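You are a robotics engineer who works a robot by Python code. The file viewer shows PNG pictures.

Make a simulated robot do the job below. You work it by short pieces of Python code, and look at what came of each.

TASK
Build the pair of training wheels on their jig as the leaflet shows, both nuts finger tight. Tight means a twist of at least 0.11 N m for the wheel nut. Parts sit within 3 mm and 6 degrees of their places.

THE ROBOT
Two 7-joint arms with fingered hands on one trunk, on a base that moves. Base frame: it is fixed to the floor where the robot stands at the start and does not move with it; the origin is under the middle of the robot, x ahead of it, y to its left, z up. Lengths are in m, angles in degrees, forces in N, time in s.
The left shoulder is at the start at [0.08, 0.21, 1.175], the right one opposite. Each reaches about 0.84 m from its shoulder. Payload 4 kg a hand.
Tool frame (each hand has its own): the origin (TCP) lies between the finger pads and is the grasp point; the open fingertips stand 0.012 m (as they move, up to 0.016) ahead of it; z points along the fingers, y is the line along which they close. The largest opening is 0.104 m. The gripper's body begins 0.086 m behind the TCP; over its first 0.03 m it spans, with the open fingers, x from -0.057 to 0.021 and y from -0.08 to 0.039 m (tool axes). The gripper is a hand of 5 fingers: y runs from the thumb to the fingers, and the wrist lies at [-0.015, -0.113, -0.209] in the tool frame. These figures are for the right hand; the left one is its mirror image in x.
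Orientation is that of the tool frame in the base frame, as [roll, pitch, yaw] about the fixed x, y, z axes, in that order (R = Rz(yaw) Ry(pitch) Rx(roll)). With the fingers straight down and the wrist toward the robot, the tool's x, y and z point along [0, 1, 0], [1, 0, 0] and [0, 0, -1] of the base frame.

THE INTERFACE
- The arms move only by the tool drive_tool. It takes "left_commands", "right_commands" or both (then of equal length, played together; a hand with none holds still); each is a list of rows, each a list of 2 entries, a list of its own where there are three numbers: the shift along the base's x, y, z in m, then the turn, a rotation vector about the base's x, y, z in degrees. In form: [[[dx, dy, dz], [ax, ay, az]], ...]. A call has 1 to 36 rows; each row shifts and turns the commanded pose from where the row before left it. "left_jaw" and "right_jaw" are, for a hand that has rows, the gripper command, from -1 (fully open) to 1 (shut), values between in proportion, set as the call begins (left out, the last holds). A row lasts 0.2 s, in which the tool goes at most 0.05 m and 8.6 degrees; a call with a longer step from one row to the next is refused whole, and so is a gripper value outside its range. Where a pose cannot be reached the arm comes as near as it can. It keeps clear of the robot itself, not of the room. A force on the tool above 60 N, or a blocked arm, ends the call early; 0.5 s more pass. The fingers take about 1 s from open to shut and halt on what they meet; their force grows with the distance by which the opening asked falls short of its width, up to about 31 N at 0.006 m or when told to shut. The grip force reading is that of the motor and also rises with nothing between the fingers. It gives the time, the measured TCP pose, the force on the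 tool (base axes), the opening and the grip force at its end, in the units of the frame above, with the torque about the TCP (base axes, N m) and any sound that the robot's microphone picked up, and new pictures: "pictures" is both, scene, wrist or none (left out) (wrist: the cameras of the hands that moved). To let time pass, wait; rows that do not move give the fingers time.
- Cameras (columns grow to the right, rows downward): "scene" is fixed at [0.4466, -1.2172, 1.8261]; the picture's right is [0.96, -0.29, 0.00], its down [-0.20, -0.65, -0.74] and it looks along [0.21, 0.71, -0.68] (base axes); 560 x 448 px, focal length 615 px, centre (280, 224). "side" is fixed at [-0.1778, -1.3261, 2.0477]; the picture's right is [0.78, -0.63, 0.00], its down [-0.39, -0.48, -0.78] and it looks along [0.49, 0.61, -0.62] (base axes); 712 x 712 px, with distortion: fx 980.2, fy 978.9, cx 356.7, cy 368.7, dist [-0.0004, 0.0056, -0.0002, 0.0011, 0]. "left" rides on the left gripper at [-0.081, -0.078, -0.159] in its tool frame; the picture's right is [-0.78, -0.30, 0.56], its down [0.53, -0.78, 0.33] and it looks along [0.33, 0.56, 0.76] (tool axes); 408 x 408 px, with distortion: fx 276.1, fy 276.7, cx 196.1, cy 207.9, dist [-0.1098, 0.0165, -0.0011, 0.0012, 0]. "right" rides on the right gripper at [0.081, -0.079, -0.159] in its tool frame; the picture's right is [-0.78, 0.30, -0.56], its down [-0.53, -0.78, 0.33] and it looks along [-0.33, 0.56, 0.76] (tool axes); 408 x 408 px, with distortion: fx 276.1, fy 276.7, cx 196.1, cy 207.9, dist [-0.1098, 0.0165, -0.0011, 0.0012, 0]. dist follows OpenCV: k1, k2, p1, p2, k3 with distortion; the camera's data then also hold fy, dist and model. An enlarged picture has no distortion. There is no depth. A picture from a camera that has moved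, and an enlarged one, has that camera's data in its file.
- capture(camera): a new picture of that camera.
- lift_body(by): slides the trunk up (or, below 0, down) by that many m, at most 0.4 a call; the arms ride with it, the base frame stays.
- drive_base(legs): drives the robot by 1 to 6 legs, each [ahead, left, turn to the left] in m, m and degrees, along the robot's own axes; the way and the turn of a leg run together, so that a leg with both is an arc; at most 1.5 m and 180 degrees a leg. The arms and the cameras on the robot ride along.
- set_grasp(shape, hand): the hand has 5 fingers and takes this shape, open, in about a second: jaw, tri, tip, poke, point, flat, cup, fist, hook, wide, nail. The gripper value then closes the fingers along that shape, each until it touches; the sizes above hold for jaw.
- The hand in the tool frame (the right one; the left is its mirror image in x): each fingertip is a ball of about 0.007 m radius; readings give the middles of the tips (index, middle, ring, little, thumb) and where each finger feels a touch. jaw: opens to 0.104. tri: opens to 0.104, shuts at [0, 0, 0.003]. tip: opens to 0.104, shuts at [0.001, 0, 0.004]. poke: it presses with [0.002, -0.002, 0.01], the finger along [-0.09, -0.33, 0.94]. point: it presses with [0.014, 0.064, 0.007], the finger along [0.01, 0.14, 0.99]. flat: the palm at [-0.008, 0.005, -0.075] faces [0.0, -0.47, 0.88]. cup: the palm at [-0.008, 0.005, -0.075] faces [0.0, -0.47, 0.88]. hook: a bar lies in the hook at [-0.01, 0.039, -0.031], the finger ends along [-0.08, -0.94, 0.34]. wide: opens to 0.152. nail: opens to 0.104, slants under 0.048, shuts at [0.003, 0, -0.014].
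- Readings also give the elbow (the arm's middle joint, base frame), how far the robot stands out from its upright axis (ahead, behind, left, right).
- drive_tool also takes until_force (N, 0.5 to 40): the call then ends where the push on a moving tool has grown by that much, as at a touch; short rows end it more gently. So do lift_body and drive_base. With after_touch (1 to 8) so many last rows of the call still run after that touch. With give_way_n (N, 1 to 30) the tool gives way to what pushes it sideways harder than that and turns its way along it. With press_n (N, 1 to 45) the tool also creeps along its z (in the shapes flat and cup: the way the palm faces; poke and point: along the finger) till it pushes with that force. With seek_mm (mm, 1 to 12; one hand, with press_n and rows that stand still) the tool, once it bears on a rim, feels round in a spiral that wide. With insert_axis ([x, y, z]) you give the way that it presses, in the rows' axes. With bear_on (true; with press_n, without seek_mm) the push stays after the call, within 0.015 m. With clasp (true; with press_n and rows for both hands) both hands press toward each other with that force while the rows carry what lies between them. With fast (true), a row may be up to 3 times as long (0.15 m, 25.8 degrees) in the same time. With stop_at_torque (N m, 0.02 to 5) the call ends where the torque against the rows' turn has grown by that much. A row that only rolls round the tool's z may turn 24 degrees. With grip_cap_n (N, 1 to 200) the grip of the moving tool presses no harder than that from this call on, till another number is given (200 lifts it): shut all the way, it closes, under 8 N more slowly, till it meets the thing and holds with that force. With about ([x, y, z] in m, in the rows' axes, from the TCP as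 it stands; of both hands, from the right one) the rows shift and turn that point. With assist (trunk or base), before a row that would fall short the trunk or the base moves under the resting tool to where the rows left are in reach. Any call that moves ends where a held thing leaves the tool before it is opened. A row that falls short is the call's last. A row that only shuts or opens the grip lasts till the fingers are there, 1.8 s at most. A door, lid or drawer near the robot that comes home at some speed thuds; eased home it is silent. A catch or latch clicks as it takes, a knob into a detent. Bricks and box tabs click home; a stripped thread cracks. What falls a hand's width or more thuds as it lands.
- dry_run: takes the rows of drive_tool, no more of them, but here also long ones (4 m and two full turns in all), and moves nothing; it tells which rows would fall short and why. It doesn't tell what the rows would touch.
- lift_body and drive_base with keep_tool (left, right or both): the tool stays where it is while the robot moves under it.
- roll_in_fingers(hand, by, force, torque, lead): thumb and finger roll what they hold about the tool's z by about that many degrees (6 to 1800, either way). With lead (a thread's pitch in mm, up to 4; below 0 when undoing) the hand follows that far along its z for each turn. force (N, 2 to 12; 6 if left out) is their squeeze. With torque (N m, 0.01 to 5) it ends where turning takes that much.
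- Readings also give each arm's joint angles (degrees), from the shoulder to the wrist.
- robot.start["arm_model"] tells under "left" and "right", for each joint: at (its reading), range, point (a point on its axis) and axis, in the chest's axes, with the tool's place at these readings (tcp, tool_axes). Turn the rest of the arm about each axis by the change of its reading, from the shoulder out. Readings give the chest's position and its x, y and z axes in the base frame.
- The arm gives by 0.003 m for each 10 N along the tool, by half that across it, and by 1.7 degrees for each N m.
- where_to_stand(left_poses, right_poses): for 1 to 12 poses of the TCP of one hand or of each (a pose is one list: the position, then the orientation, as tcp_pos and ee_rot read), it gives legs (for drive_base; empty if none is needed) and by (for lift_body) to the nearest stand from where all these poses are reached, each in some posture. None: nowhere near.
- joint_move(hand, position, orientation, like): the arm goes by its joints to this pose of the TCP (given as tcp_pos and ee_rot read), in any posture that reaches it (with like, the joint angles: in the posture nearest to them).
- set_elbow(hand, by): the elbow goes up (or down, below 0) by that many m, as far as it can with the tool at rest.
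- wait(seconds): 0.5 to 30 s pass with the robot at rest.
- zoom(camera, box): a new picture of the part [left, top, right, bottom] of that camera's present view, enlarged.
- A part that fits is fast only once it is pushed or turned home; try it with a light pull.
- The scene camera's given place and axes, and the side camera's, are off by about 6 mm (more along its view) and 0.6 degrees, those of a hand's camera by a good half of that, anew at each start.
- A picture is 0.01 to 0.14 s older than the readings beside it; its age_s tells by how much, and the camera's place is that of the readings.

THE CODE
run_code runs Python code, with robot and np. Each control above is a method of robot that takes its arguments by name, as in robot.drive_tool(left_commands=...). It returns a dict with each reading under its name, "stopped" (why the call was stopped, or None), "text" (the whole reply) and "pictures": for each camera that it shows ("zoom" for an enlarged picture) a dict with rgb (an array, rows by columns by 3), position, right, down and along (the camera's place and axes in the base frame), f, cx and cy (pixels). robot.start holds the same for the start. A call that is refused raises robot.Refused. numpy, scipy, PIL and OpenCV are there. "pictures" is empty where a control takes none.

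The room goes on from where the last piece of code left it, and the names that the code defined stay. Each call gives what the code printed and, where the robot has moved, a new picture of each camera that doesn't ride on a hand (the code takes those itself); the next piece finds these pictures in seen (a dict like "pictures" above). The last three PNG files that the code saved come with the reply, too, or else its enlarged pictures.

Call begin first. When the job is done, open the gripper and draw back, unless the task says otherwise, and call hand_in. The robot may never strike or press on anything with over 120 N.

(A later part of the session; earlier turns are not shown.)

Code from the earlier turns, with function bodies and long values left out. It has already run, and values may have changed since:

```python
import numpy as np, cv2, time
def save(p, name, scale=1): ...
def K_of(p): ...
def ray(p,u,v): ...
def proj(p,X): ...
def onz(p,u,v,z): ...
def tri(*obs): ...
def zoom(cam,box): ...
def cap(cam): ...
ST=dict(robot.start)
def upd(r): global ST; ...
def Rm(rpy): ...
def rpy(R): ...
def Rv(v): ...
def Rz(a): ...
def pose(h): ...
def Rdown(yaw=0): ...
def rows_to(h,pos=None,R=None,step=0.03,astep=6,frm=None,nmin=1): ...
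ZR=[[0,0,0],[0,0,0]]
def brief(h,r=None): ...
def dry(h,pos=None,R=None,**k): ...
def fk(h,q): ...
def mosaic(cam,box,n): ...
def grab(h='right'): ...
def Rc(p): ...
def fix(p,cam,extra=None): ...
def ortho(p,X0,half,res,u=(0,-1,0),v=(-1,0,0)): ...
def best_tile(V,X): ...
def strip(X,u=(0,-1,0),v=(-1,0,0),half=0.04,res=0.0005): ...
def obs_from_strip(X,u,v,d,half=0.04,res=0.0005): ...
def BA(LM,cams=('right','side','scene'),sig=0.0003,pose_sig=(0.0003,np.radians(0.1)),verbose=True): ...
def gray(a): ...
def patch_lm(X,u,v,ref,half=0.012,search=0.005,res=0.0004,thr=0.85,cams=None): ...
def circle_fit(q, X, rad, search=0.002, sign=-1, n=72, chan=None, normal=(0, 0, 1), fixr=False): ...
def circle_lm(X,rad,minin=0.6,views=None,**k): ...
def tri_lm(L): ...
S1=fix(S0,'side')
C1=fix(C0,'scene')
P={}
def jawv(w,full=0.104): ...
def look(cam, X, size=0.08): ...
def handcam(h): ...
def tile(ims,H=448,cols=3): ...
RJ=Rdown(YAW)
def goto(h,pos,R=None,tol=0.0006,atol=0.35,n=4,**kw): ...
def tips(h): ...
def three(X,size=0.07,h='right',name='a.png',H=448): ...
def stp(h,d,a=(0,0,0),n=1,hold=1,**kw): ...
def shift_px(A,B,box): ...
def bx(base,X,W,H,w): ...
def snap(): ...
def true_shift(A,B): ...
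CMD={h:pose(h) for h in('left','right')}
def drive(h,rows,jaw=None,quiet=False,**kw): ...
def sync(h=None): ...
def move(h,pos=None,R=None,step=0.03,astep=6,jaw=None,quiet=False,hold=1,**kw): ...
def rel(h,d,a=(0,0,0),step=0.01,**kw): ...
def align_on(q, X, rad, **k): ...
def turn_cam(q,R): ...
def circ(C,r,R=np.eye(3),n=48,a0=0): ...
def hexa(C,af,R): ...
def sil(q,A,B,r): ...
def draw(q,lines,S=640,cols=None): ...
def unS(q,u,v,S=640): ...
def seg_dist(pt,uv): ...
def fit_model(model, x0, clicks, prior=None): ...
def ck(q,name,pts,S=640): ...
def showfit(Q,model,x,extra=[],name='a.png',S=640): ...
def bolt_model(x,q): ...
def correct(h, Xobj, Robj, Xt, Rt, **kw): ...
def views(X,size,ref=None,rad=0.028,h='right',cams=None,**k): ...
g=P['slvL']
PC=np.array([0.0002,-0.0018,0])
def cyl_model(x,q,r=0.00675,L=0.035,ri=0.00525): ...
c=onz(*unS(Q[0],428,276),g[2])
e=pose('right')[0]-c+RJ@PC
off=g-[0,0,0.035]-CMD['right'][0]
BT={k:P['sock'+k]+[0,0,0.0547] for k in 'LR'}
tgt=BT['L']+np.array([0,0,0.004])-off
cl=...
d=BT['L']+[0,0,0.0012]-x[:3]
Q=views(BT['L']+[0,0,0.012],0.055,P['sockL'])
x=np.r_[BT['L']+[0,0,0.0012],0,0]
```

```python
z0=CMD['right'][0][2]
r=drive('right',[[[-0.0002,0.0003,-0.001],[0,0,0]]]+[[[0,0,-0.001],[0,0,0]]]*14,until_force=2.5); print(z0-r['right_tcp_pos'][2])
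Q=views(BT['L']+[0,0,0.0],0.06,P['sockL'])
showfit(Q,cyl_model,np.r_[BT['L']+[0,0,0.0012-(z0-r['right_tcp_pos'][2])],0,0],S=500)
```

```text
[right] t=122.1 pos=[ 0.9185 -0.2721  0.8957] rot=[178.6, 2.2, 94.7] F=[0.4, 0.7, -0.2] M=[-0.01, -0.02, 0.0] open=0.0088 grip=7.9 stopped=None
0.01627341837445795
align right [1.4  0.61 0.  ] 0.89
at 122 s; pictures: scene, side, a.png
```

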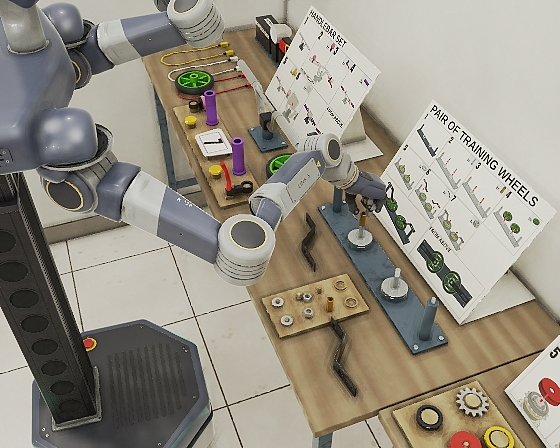

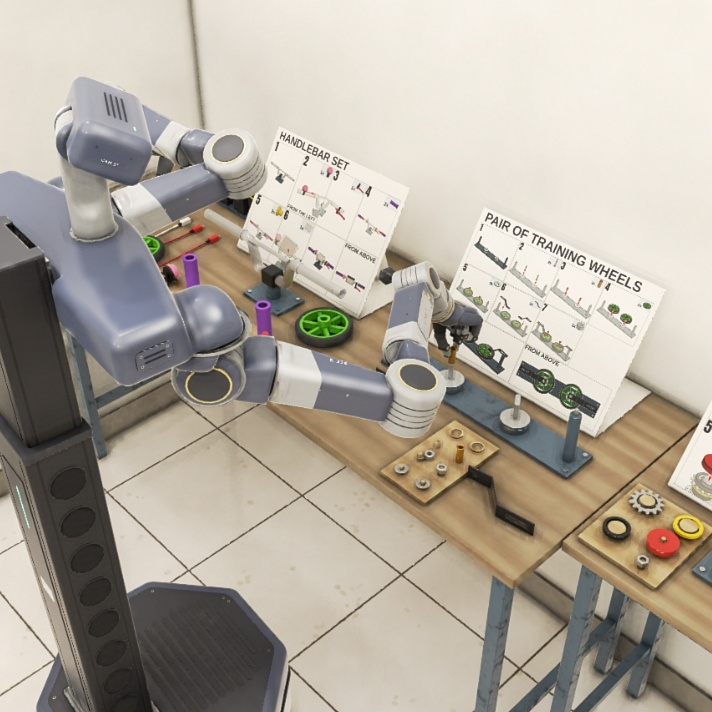

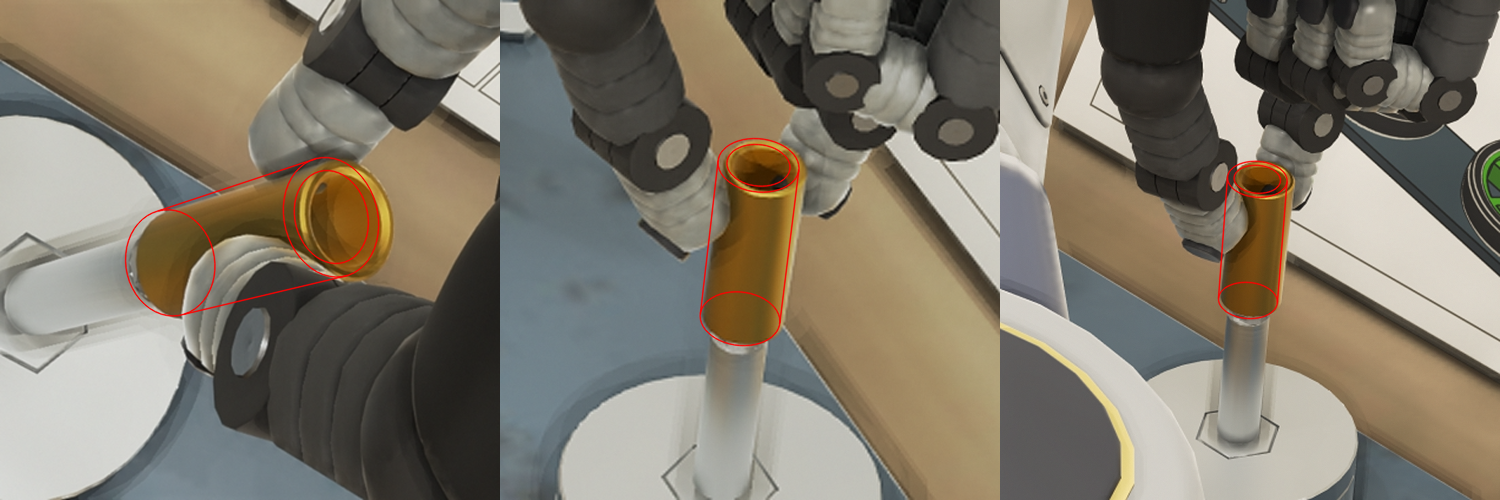

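```python
z0=CMD['right'][0][2]
r=drive('right',[[[-0.0001,0.0003,-0.002],[0,0,0]]]*3+[[[0,0,-0.002],[0,0,0]]]*14+[[[0,0,-0.001],[0,0,0]]]*5,until_force=3); print(z0-r['right_tcp_pos'][2])
Q=views(P['sockL']+[0,0,0.025],0.06,P['sockL'])
showfit(Q,cyl_model,np.r_[P['sockL'],0,0],S=500)
```

```text
[right] t=126.9 pos=[ 0.9174 -0.269   0.8576] rot=[178.6, 2.2, 94.7] F=[0.1, 0.6, -0.5] M=[0.01, 0.0, 0.0] open=0.0088 grip=8.1 stopped=None
0.03810000000000002
align right [0.33 0.8  0.  ] 0.74
at 127 s; pictures: scene, side, a.png
```

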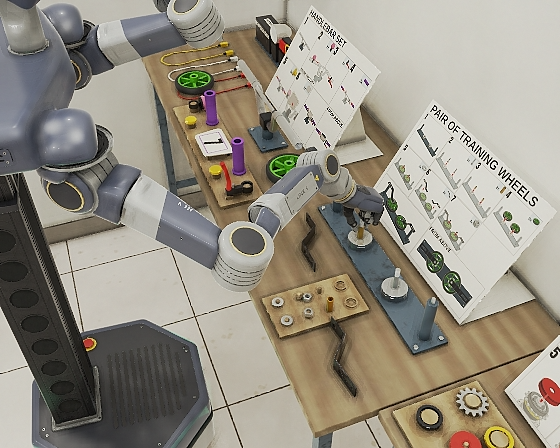

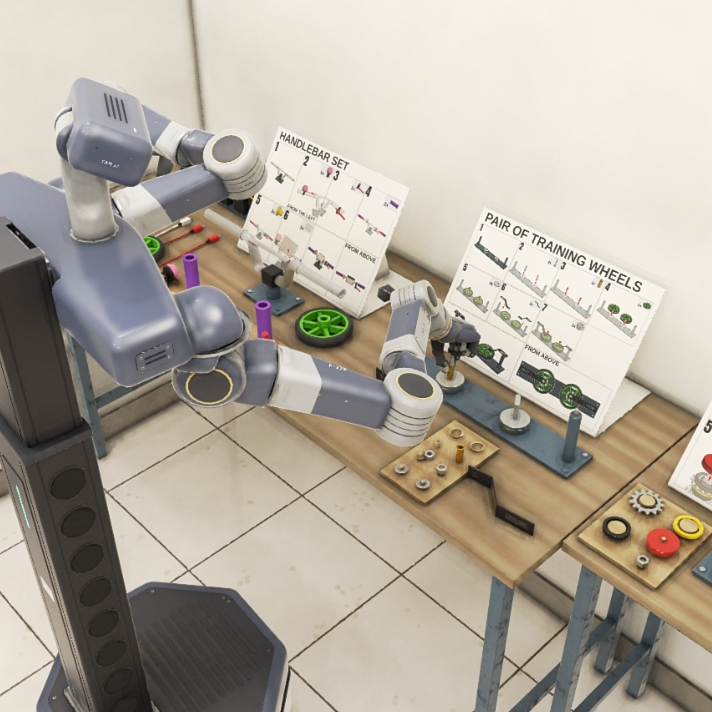

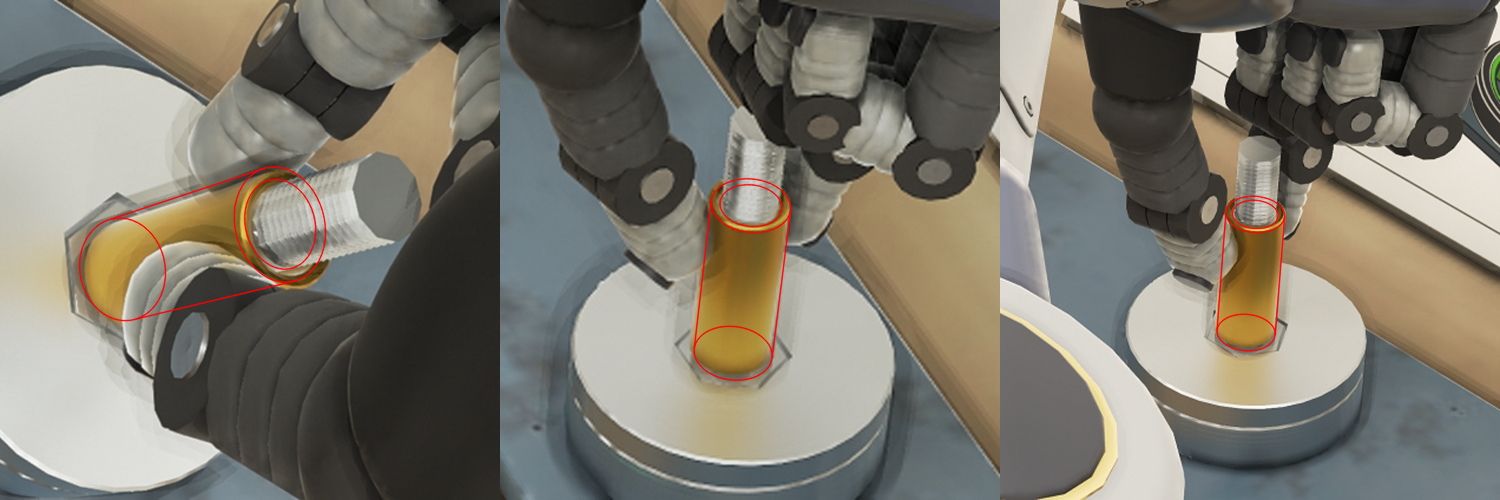

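```python
drive('right',[[[0,0,-0.001],[0,0,0]]]*2,until_force=2.5)
drive('right',[ZR]*4,jaw=jawv(0.028))
rel('right',[0,0,0.06],step=0.015)
g=P['slvR']; PC=np.array([0.0,-0.0024,0])
t=g-RJ@PC
move('right',[t[0],t[1],0.92],RJ)
move('right',[t[0],t[1],0.839],RJ,step=0.015,hold=2)
orange=lambda a:a[...,0]-a[...,2]
q=look('right',g,0.04); c=circle_fit(q,g,0.00675,search=0.0025,sign=0,fixr=True,chan=lambda a:a[...,2]); print((c[0]-g)*1000,c[2])
e=pose('right')[0]-c[0]+RJ@PC; e[2]=0; print('hand off centre',e*1000)
save(draw(q,[circ(c[0],0.00675)],400),'b.png')
```

```text
[right] t=127.8 pos=[ 0.9173 -0.269   0.8565] rot=[178.6, 2.2, 94.7] F=[-0.2, -0.2, 0.5] M=[0.0, 0.02, -0.02] open=0.0088 grip=8.1 stopped=None
[right] t=129.6 pos=[ 0.9174 -0.2692  0.8562] rot=[178.6, 2.2, 94.7] F=[-0.8, -0.1, 1.0] M=[0.02, 0.02, -0.02] open=0.0284 grip=0.1 stopped=None
[right] t=131.0 pos=[ 0.918  -0.2689  0.9171] rot=[178.6, 2.2, 94.7] F=[0.1, -0.9, -0.9] M=[-0.03, 0.0, -0.01] open=0.0284 grip=0.0 stopped=None
[right] t=132.9 pos=[ 0.7829 -0.4454  0.9197] rot=[180.0, 0.1, 94.7] F=[-1.1, -0.3, 0.0] M=[0.01, -0.02, 0.02] open=0.0284 grip=0.0 stopped=None
[right] t=134.6 pos=[ 0.7828 -0.4446  0.8396] rot=[-179.8, 0.3, 94.7] F=[-0.5, -0.4, -0.4] M=[-0.02, 0.01, -0.01] open=0.0284 grip=0.1 stopped=None
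[ 1.9346 -0.9209  0.    ] 0.6527777777777778
hand off centre [-2.6318 -1.165   0.    ]
at 135 s; pictures: scene, side, b.png
```

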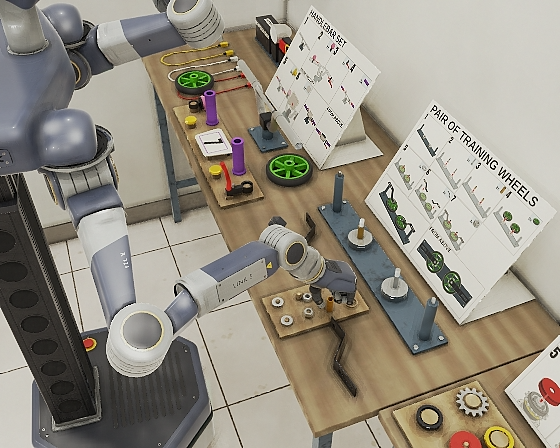

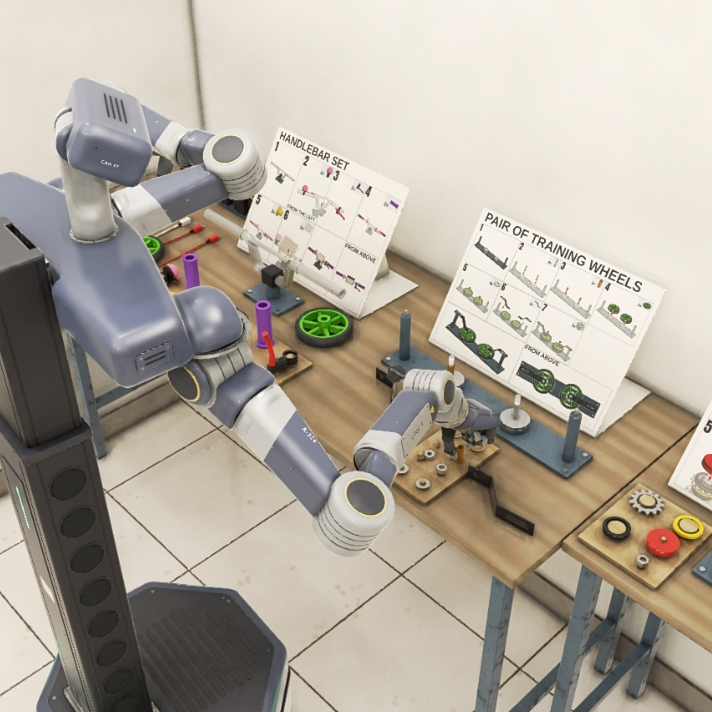

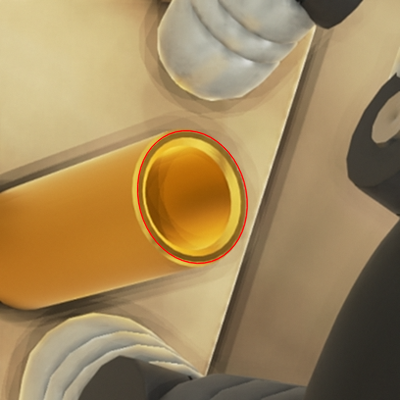

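```python
rel('right',-0.75*e)
r=drive('right',[ZR]*6,jaw=1,grip_cap_n=8); print(ST['right_fingertips'],ST.get('right_touch'))
off=g-[0,0,0.035]-CMD['right'][0]; print(off)
rel('right',[0,0,0.02],step=0.005); rel('right',[0,0,0.07],step=0.02)
tgt=BT['R']+np.array([0,0,0.005])-off
move('right',[tgt[0],tgt[1],CMD['right'][0][2]],RJ,step=0.02); move('right',tgt,RJ,step=0.01,hold=2)
Q=views(BT['R']+[0,0,0.012],0.055,P['sockR'])
x=np.r_[BT['R']+[0,0,0.005],0,0]
showfit(Q,cyl_model,x,extra=[circ(BT['R'],0.005),circ(BT['R']-[0,0,0.018],0.005)])
```

```text
[right] t=135.1 pos=[ 0.7843 -0.444   0.838 ] rot=[-179.8, 0.3, 94.7] F=[-0.9, 0.5, 0.8] M=[-0.01, 0.0, 0.0] open=0.0284 grip=0.1 stopped=None
[right] t=137.3 pos=[ 0.7841 -0.444   0.8381] rot=[-179.9, 0.3, 94.7] F=[-0.3, -0.3, -0.4] M=[0.02, 0.01, -0.02] open=0.0078 grip=3.7 stopped=None
[[0.0005, 0.0102, 0.0039], [-0.0088, -0.0032, -0.0554], [-0.0252, -0.0062, -0.0619], [-0.0355, -0.0069, -0.0683], [-0.0002, -0.0153, 0.0038]] [[0.0019, 0.0049, 0.0044], None, None, None, [0.0015, -0.0091, 0.0029]]
[-0.0039  0.0001 -0.0283]
[right] t=138.6 pos=[ 0.7846 -0.443   0.8579] rot=[-179.9, 0.3, 94.7] F=[0.0, 0.2, 0.1] M=[-0.02, 0.0, -0.01] open=0.0079 grip=3.4 stopped=None
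[right] t=140.0 pos=[ 0.7843 -0.4424  0.9292] rot=[-179.9, 0.3, 94.7] F=[0.4, -0.2, -0.1] M=[0.02, 0.04, -0.03] open=0.0077 grip=3.2 stopped=None
[right] t=142.2 pos=[ 0.9333 -0.4374  0.9293] rot=[-179.8, -0.2, 94.6] F=[-0.3, -0.6, -1.3] M=[-0.03, 0.02, 0.02] open=0.0071 grip=3.2 stopped=None
[right] t=143.1 pos=[ 0.9357 -0.4363  0.915 ] rot=[-179.8, -0.2, 94.6] F=[0.5, 0.3, -0.1] M=[-0.03, -0.01, 0.0] open=0.0071 grip=4.0 stopped=None
align right [0.92 0.69 0.  ] 0.92
at 143 s; pictures: scene, side, a.png
```

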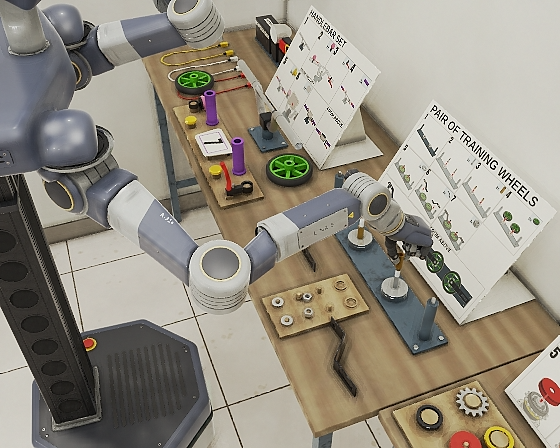

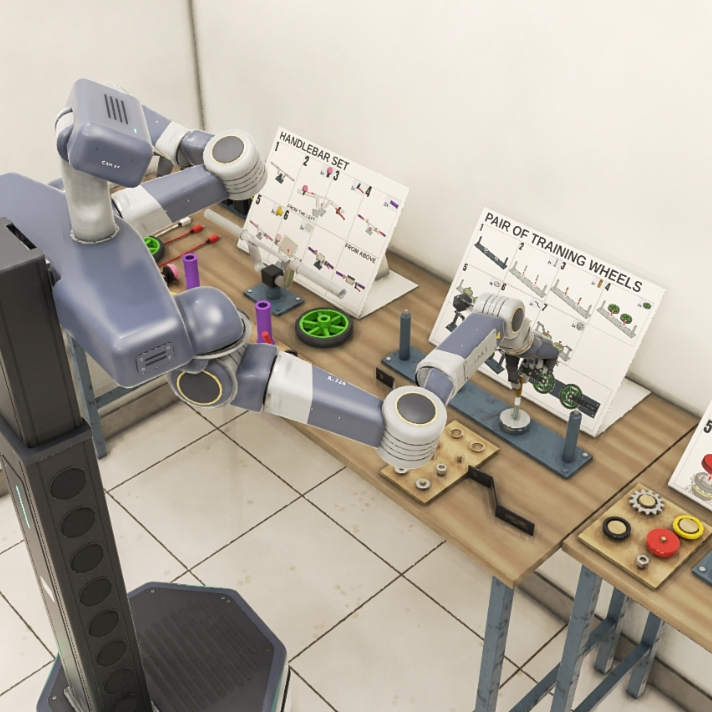

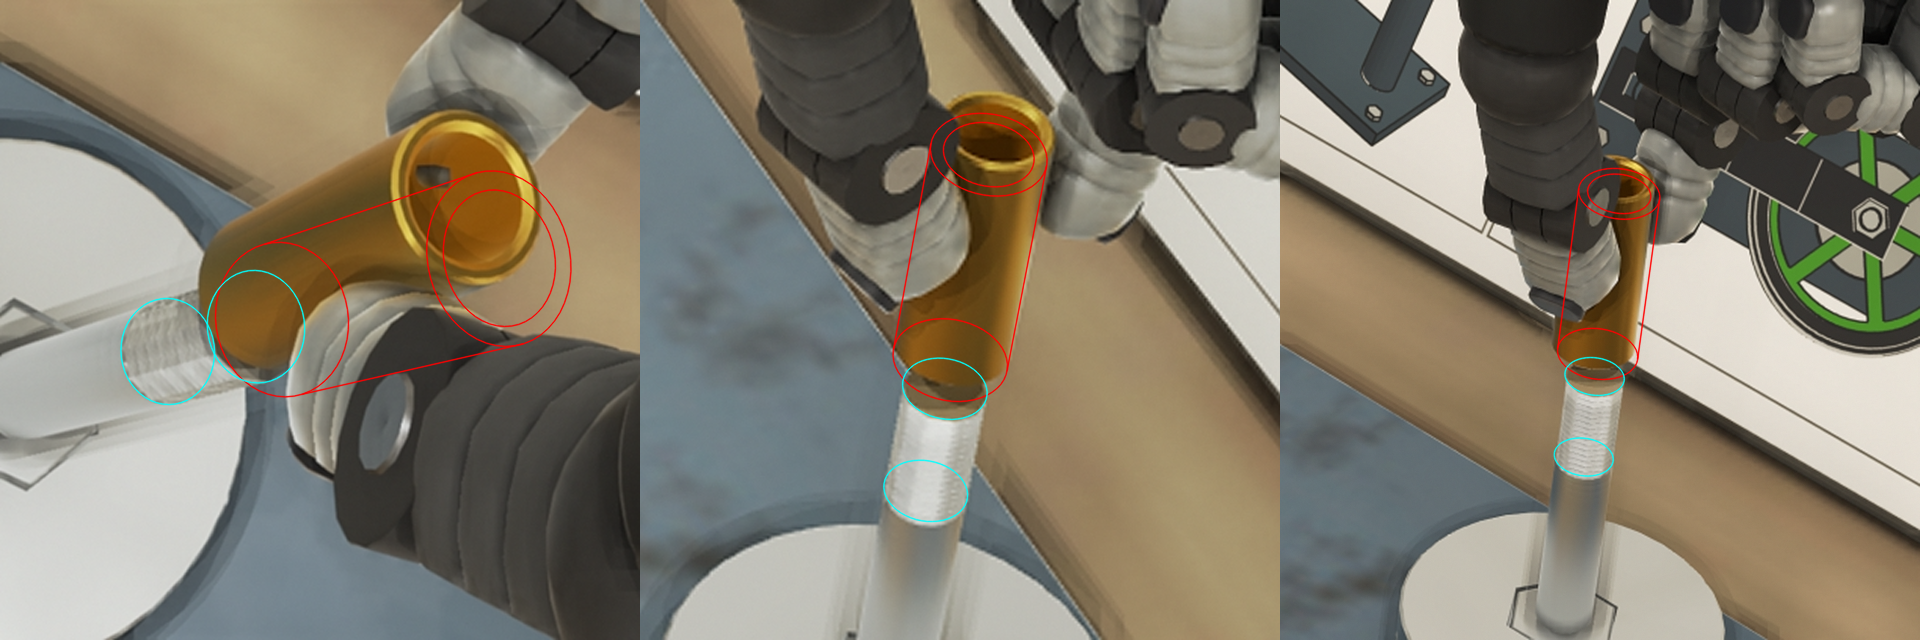

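```python
cl=ck(Q[0],'tc',[(391,190),(455,110),(539,200),(478,284)])+ck(Q[0],'sh',[(250,215),(380,143)])+ck(Q[0],'bc',[(199,280),(225,355),(270,369)])
cl+=ck(Q[1],'tc',[(355,92),(414,135),(363,175),(315,105)])+ck(Q[1],'sh',[(392,260),(374,330)])+ck(Q[1],'bc',[(320,386),(255,345)])
cl+=ck(Q[2],'tc',[(335,157),(372,183),(342,206)])+ck(Q[2],'sh',[(363,270),(355,335)])+ck(Q[2],'bc',[(315,369),(274,340)])
x=fit_model(cyl_model,np.r_[BT['R']+[0.001,0.002,0.005],-2,2],cl); print((x[:3]-BT['R'])*1000,x[3:])
correct('right',x[:3],Rv([x[3],x[4],0]),BT['R']+[0,0,0.003],np.eye(3),step=0.004,astep=4,hold=2)
Q=views(BT['R']+[0,0,0.012],0.055,P['sockR'])
x=np.r_[BT['R']+[0,0,0.003],0,0]
showfit(Q,cyl_model,x,extra=[circ(BT['R'],0.005),circ(BT['R']-[0,0,0.018],0.005)])
```

```text
rms mm 0.259 max 0.54
[1.4816 2.391  3.8826] [-2.8831  2.7368]
[right] t=144.0 pos=[ 0.9326 -0.4404  0.914 ] rot=[176.9, -2.9, 94.7] F=[-1.0, 0.4, -1.1] M=[0.0, -0.01, -0.01] open=0.0071 grip=3.6 stopped=None
align right [ 1.07 -0.1   0.  ] 0.93
at 144 s; pictures: scene, side, a.png
```

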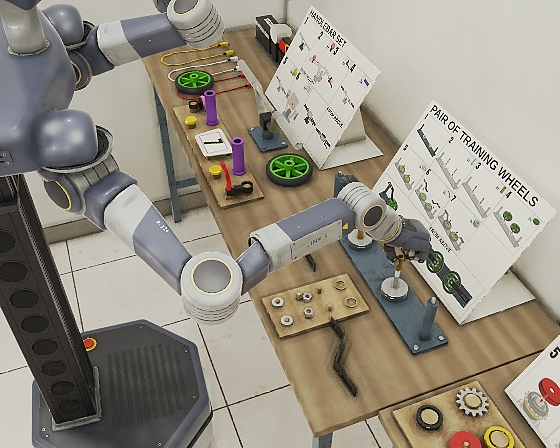

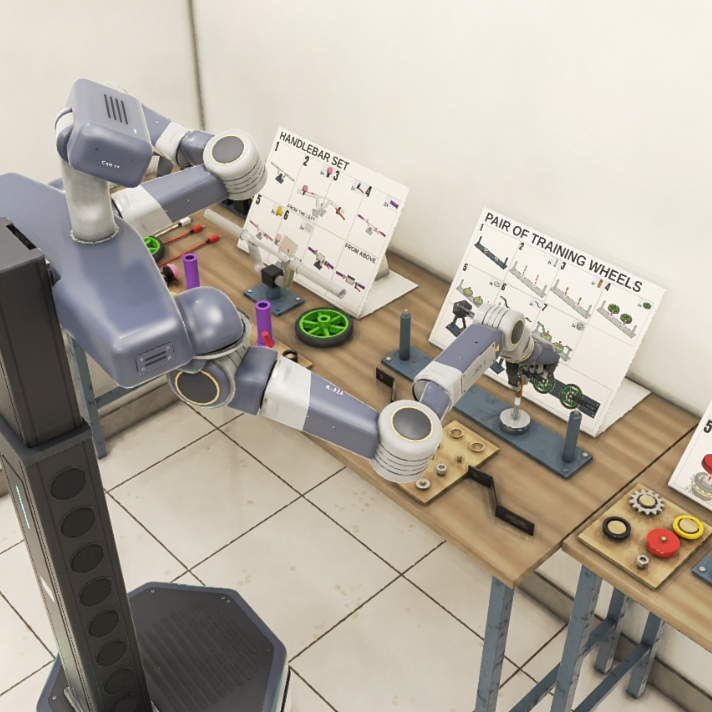

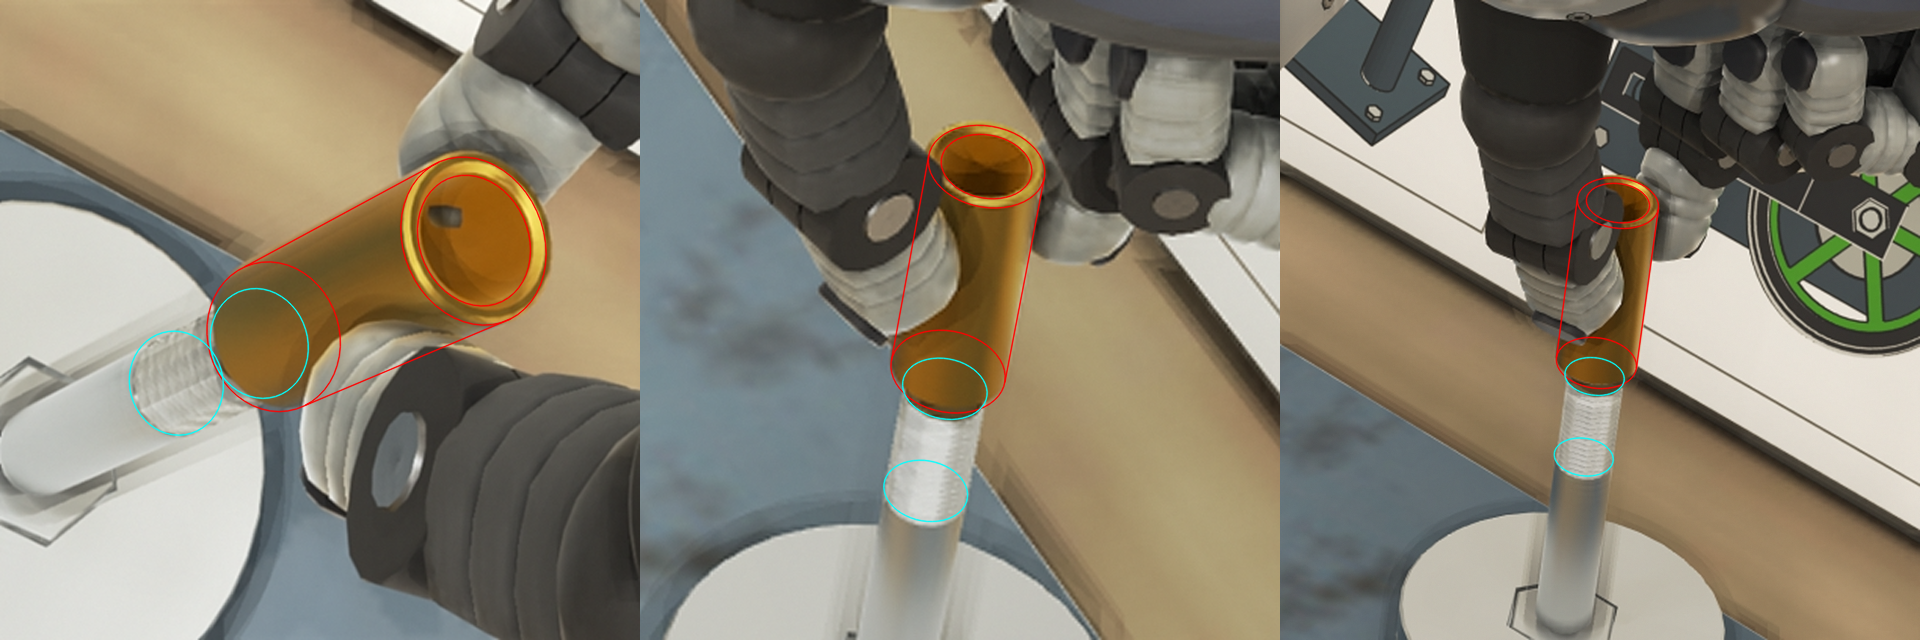

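```python
z0=CMD['right'][0][2]
r=drive('right',[[[-0.0001,-0.0002,-0.001],[0,0,0]]]+[[[0,0,-0.001],[0,0,0]]]*14,until_force=2); print(z0-r['right_tcp_pos'][2])
Q=views(BT['R']+[0,0,0.0],0.06,P['sockR'])
showfit(Q,cyl_model,np.r_[BT['R']+[0,0,0.003-(z0-r['right_tcp_pos'][2])],0,0],S=500)
```

```text
[right] t=147.2 pos=[ 0.9316 -0.4413  0.8985] rot=[177.0, -2.9, 94.8] F=[-0.3, 0.0, 0.0] M=[0.01, -0.01, 0.02] open=0.007 grip=3.6 stopped=None
0.015777790494916566
align right [-0.37 -0.79  0.  ] 0.88
at 147 s; pictures: scene, side, a.png
```

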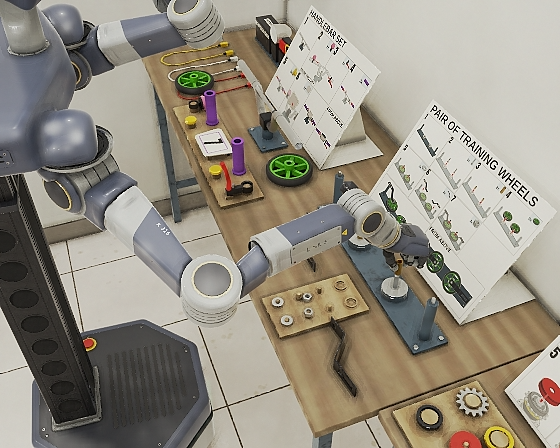

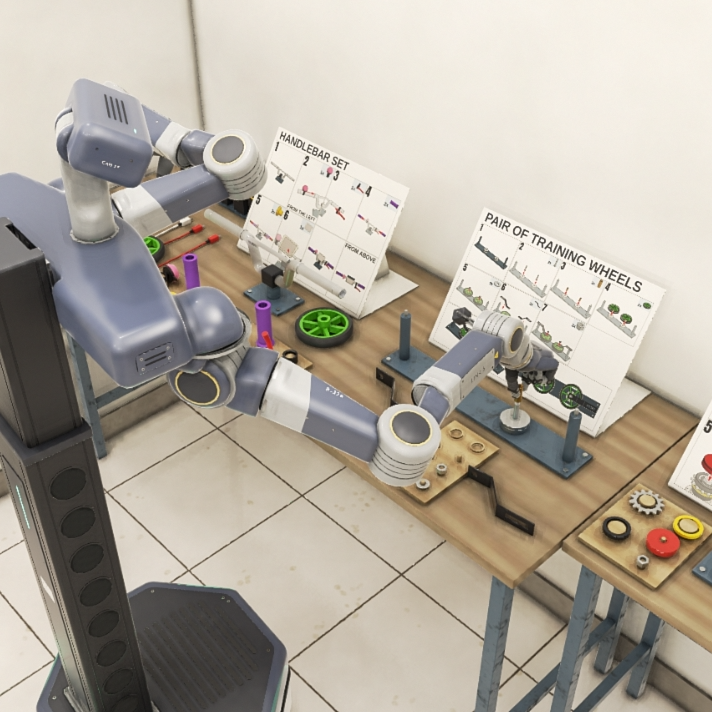

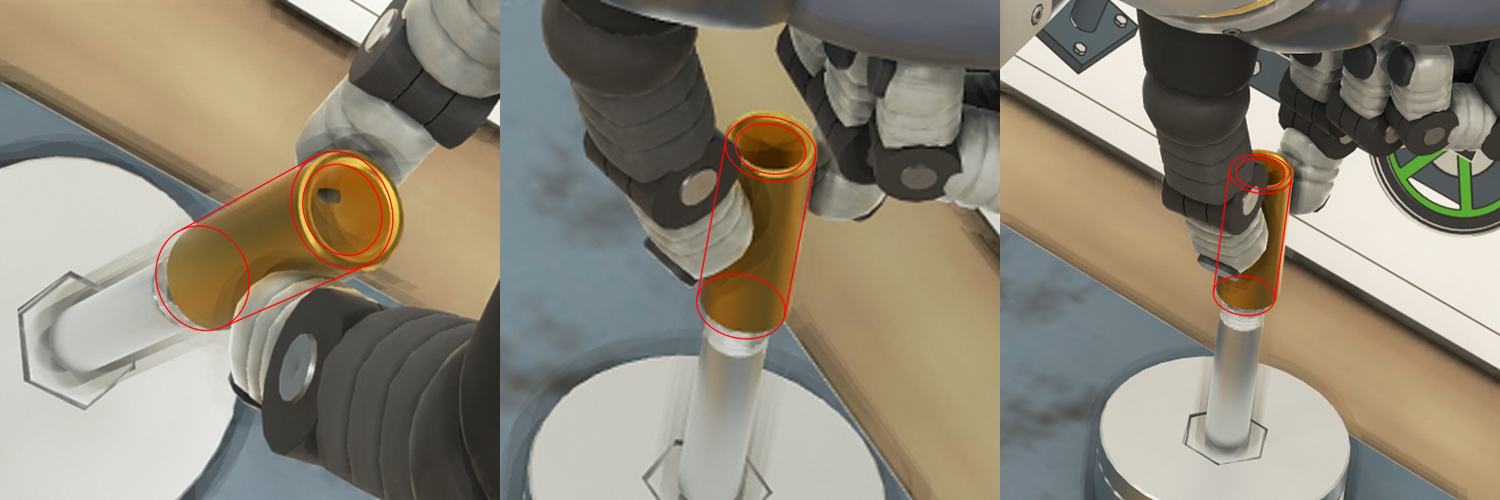

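```python
z0=CMD['right'][0][2]
r=drive('right',[[[0,0,-0.002],[0,0,0]]]*19+[[[0,0,-0.001],[0,0,0]]]*6,until_force=2.5); print(z0-r['right_tcp_pos'][2])
drive('right',[ZR]*4,jaw=jawv(0.03))
rel('right',[0,0,0.06],step=0.015)
move('right',[0.80,-0.33,1.0],RJ)
ims=[]
for k in 'LR':
    for c in('scene','side'):
        q=look(c,P['sock'+k]+[0,0,0.025],0.07); L=sum(cyl_model(np.r_[P['sock'+k],0,0],q).values(),[]); ims.append(draw(q,L,450))
save(np.hstack(ims),'a.png')
```

```text
[right] t=152.5 pos=[ 0.9331 -0.4411  0.8559] rot=[176.9, -2.9, 94.9] F=[-0.4, 0.8, 0.0] M=[0.0, -0.02, 0.0] open=0.0071 grip=3.5 stopped=None
0.04259999999999997
[right] t=154.4 pos=[ 0.9331 -0.441   0.8556] rot=[176.9, -2.9, 94.9] F=[-0.1, 0.5, 0.0] M=[0.0, -0.01, 0.02] open=0.0274 grip=0.1 stopped=None
[right] t=155.6 pos=[ 0.932  -0.4418  0.9157] rot=[176.9, -2.8, 94.7] F=[0.1, 0.7, 0.5] M=[-0.04, -0.02, -0.01] open=0.0274 grip=0.0 stopped=None
[right] t=157.5 pos=[ 0.8007 -0.3281  0.9994] rot=[-179.9, 0.3, 94.3] F=[0.8, 0.2, 0.7] M=[-0.02, -0.03, 0.0] open=0.0274 grip=0.1 stopped=None
at 157 s; pictures: scene, side, a.png
```

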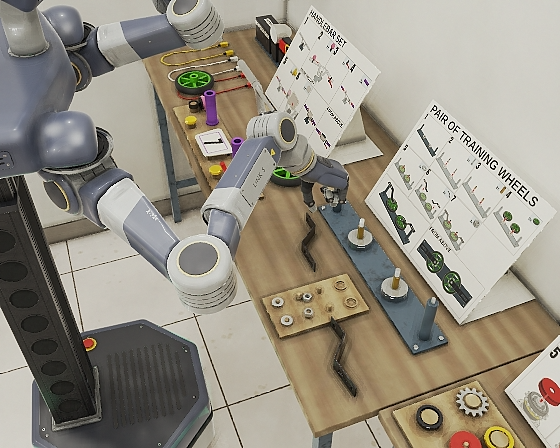

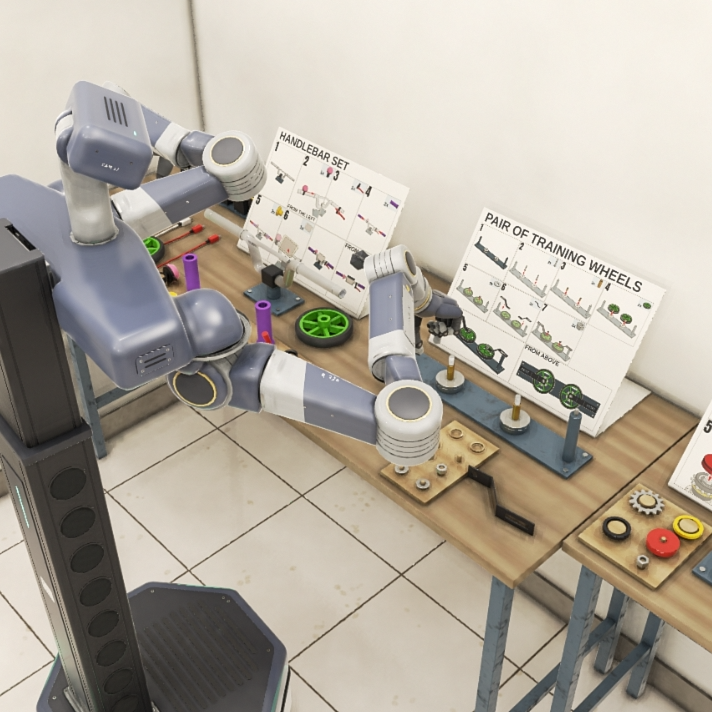

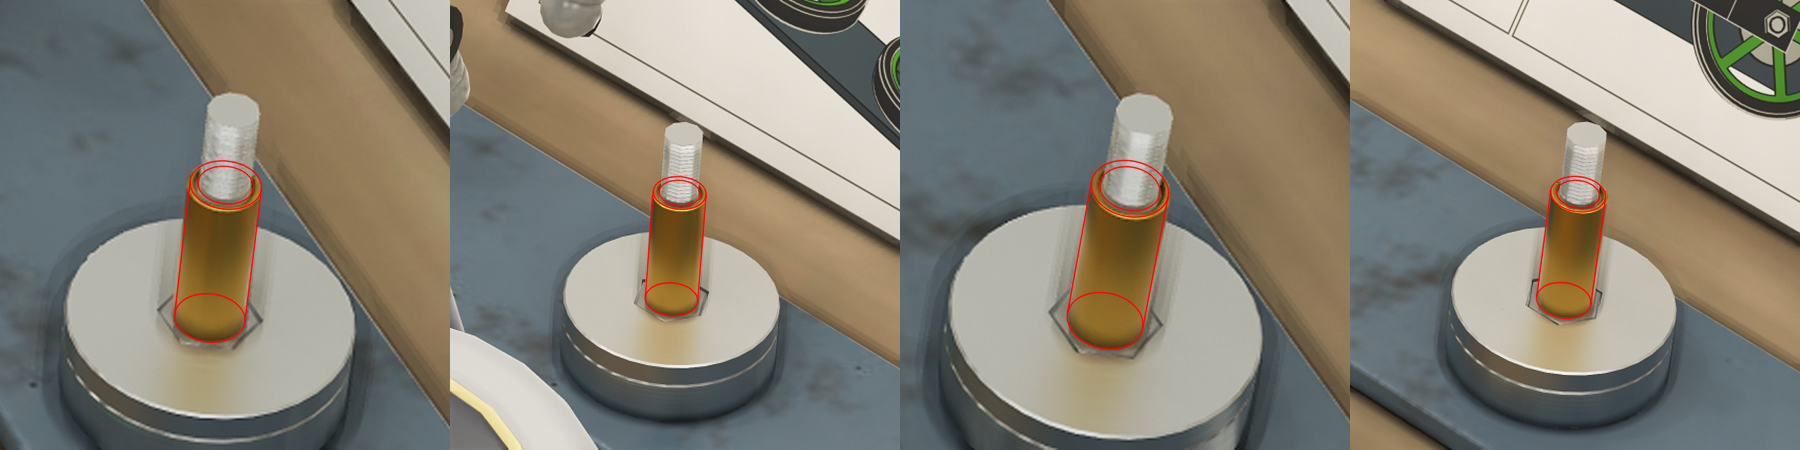

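```python
print('wall foot',onz(C1,60,246,0),onz(C1,160,222,0),onz(S1,5,492,0),onz(S1,90,447,0))
print('table left corner',onz(C1,140,47,0.80),onz(S1,25,221,0.80))
print('leg',onz(C1,178,222,0),onz(S1,100,457,0))
move('right',[0.74,-0.45,1.0],RJ)
qa=look('side',P['wheelA']+[0,0,0.03],0.3); qb=look('scene',P['wheelA']+[0,0,0.03],0.36)
save(qa,'a.png'); save(qb,'b.png',1.5)
```

```text
wall foot [ 0.0832  0.8152 -0.    ] [ 0.5064  0.8442 -0.    ] [0.2956 0.8678 0.    ] [0.5752 0.8862 0.    ]
table left corner [0.5479 0.876  0.8   ] [0.5419 0.8822 0.8   ]
leg [0.5818 0.8217 0.    ] [0.5782 0.8273 0.    ]
[right] t=159.0 pos=[ 0.7393 -0.4483  0.9996] rot=[-180.0, 0.1, 94.8] F=[0.9, 0.5, 0.5] M=[0.01, 0.01, -0.04] open=0.0274 grip=0.0 stopped=None
at 159 s; pictures: scene, side, a.png, b.png
```

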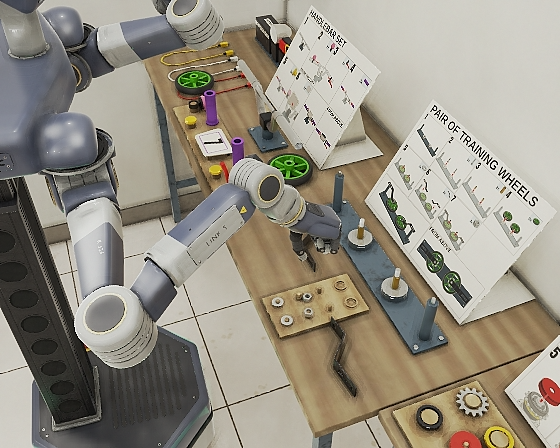

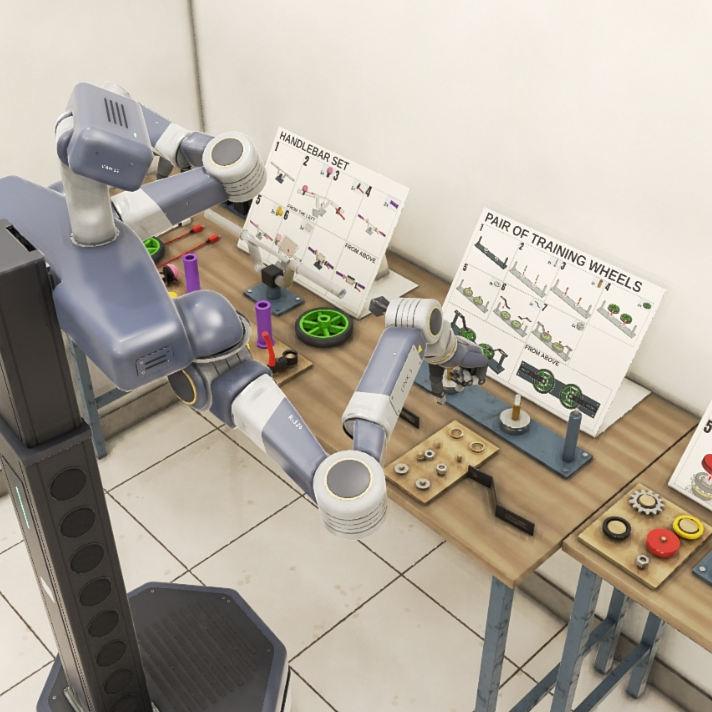

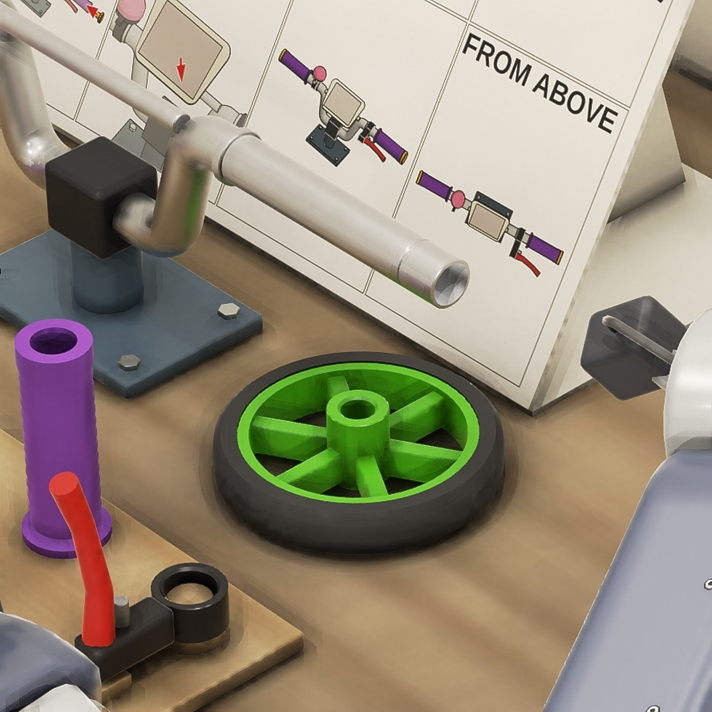

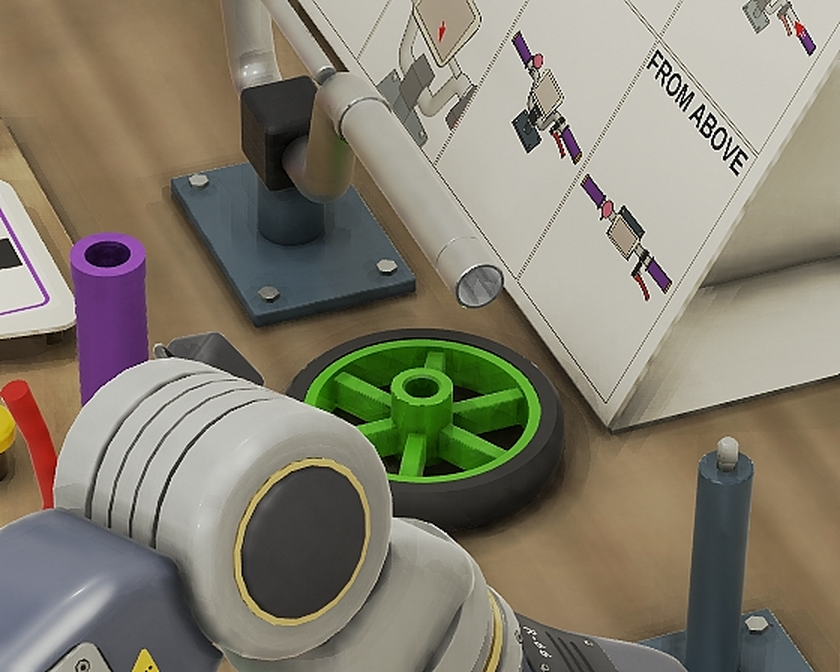

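```python
N={}
for k,(a,b) in {'hubA':((357,409),(421,386)),'barend':((450,283),(479,286)),'barstart':((238,158),(360,115)),'grip':((53,341),(108,254)),'lever':((64,483),(15,388)),'leafBR':((532,414),(611,433)),'plate':((262,319),(414,283)),'plate2':((124,389),(258,316))}.items():
    N[k],e=tri((qa,*a),(qb,b[0]/1.5,b[1]/1.5)); print(k,N[k],e)
green=lambda a:a[...,1]-0.5*(a[...,0]+a[...,2])
for z in (0.822,0.826,0.830):
    X=N['hubA'].copy(); X[2]=z
    print(z,[circle_fit(q,X,0.051,search=0.006,chan=green) for q in(qa,qb)])
print([circle_fit(q,N['hubA'],0.0072,search=0.002,sign=1) for q in(qa,qb)])
o1,_=ortho(qa,N['hubA'],0.08,0.00025); o2,_=ortho(qb,N['hubA'],0.08,0.00025)
save(np.hstack([o1,o2]),'a.png')
```

```text
hubA [0.8399 0.0347 0.8355] [0.27, 0.27]
barend [ 0.8462 -0.0224  0.9268] [0.25, 0.25]
barstart [0.8334 0.1056 0.9299] [1.04, 1.04]
grip [0.7124 0.0695 0.9073] [0.03, 0.03]
lever [ 0.6519 -0.0262  0.9189] [0.43, 0.43]
leafBR [0.9229 0.0186 0.8039] [0.15, 0.15]
plate [0.8707 0.1451 0.8089] [0.22, 0.22]
plate2 [0.7966 0.1474 0.8032] [0.39, 0.39]
0.822 [(array([0.8412, 0.036 , 0.822 ]), np.float64(0.0514007294247118), np.float64(0.8055555555555556)), (array([0.8409, 0.0359, 0.822 ]), np.float64(0.05127420971532586), np.float64(0.6111111111111112))]
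0.826 [(array([0.8379, 0.0316, 0.826 ]), np.float64(0.0512346643202819), np.float64(0.8055555555555556)), (array([0.8394, 0.0309, 0.826 ]), np.float64(0.05109911597756309), np.float64(0.6111111111111112))]
0.83 [(array([0.8345, 0.0269, 0.83  ]), np.float64(0.0513438057268041), np.float64(0.4027777777777778)), (array([0.8375, 0.0256, 0.83  ]), np.float64(0.05125801967945384), np.float64(0.3055555555555556))]
[(array([0.8396, 0.0338, 0.8355]), np.float64(0.007242500124159431), np.float64(0.9027777777777778)), (array([0.84  , 0.0335, 0.8355]), np.float64(0.007281996097582408), np.float64(0.7361111111111112))]
at 159 s; pictures: a.png
```

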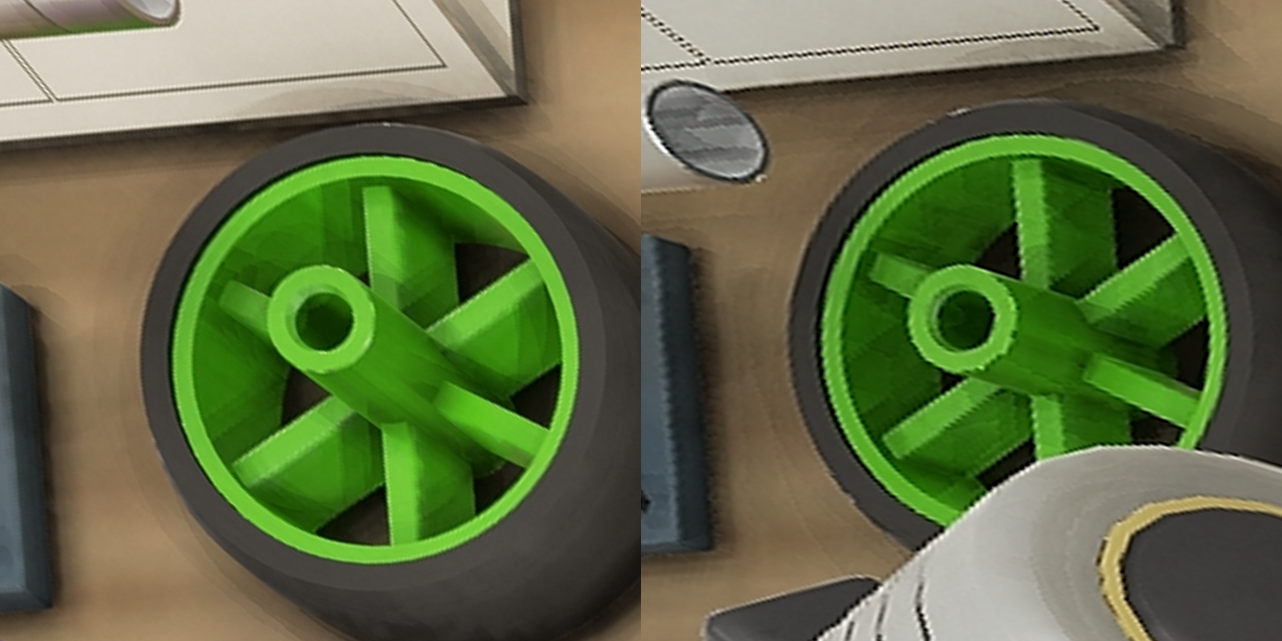

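```python
def base(legs,**k):
    r=upd(robot.drive_base(legs=legs,**k)); sync(); print('base',r['robot x, y, heading'],r['stands out'],r['stopped']); return r
def base_to(x,y,th=0,**k):
    bx_,by_,bt=ST['robot x, y, heading']; d=Rz(-bt)@np.array([x-bx_,y-by_,0]); return base([[float(d[0]),float(d[1]),float(th-bt)]],**k)
move('right',[0.70,-0.42,1.06],RJ)
base_to(0.0,-0.12)
r=upd(robot.joint_move(hand='left',position=[0.40,0.18,1.08],orientation=[180,0,90],like=[72.9,71.2,-53.8,121.3,66.4,-100,31.5])); sync()
print(r['text'])
```

```text
[right] t=160.0 pos=[ 0.699  -0.4201  1.0586] rot=[-180.0, 0.2, 94.7] F=[-0.3, -0.5, 0.8] M=[-0.01, -0.01, 0.01] open=0.0274 grip=0.1 stopped=None
base [-0.0012, -0.1221, 0.2] [0.466, 0.27, 0.444, 0.577] None
t: 168.2
left_tcp_pos: [0.4011, 0.1786, 1.0808]
left_ee_rot: [179.9, 0.2, 90.1]
left_ft_force: [1.0, -0.5, -0.1]
left_moment: [-0.01, 0.01, 0.0]
left_opening: 0.1036
left_finger_force: 0.0
left_shape: jaw
left_fingertips: [[-0.0068, 0.0581, 0.0031], [0.0107, 0.0581, 0.0038], [0.0277, 0.0601, 0.0001], [0.0431, 0.057, -0.0188], [-0.0004, -0.06, 0.002]]
left_joint angles: [81.6, 87.1, -55.5, 121.1, 82.4, -91.5, 36.2]
left_elbow: [0.1086, 0.3891, 1.1417]
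right_tcp_pos: [0.4225, -0.4171, 1.0592]
right_ee_rot: [-179.9, 0.2, 95.1]
right_ft_force: [0.6, -0.2, 0.6]
right_moment: [0.01, -0.03, 0.03]
right_opening: 0.0274
right_finger_force: 0.1
right_shape: tip
right_fingertips: [[0.0004, 0.0231, 0.0042], [-0.0082, -0.0024, -0.0475], [-0.0248, -0.0072, -0.0546], [-0.0364, -0.0078, -0.061], [0.0005, -0.0236, 0.0034]]
right_joint angles: [82.5, 90.6, -64.7, 118.3, 83.4, -80.2, 31.2]
right_elbow: [0.1032, -0.6329, 1.1627]
trunk travel left (down, up): [-0.549, 0.291]
robot x, y, heading: [-0.0012, -0.122, 0.2]
stands out: [0.476, 0.27, 0.577, 0.575]
chest position: [0.0028, -0.1207, 1.1669]
chest axes: [[1.0, 0.0006, -0.0017], [-0.0006, 1.0, 0.0], [0.0017, 0.0, 1.0]]
at 168 s; pictures: scene, side
```

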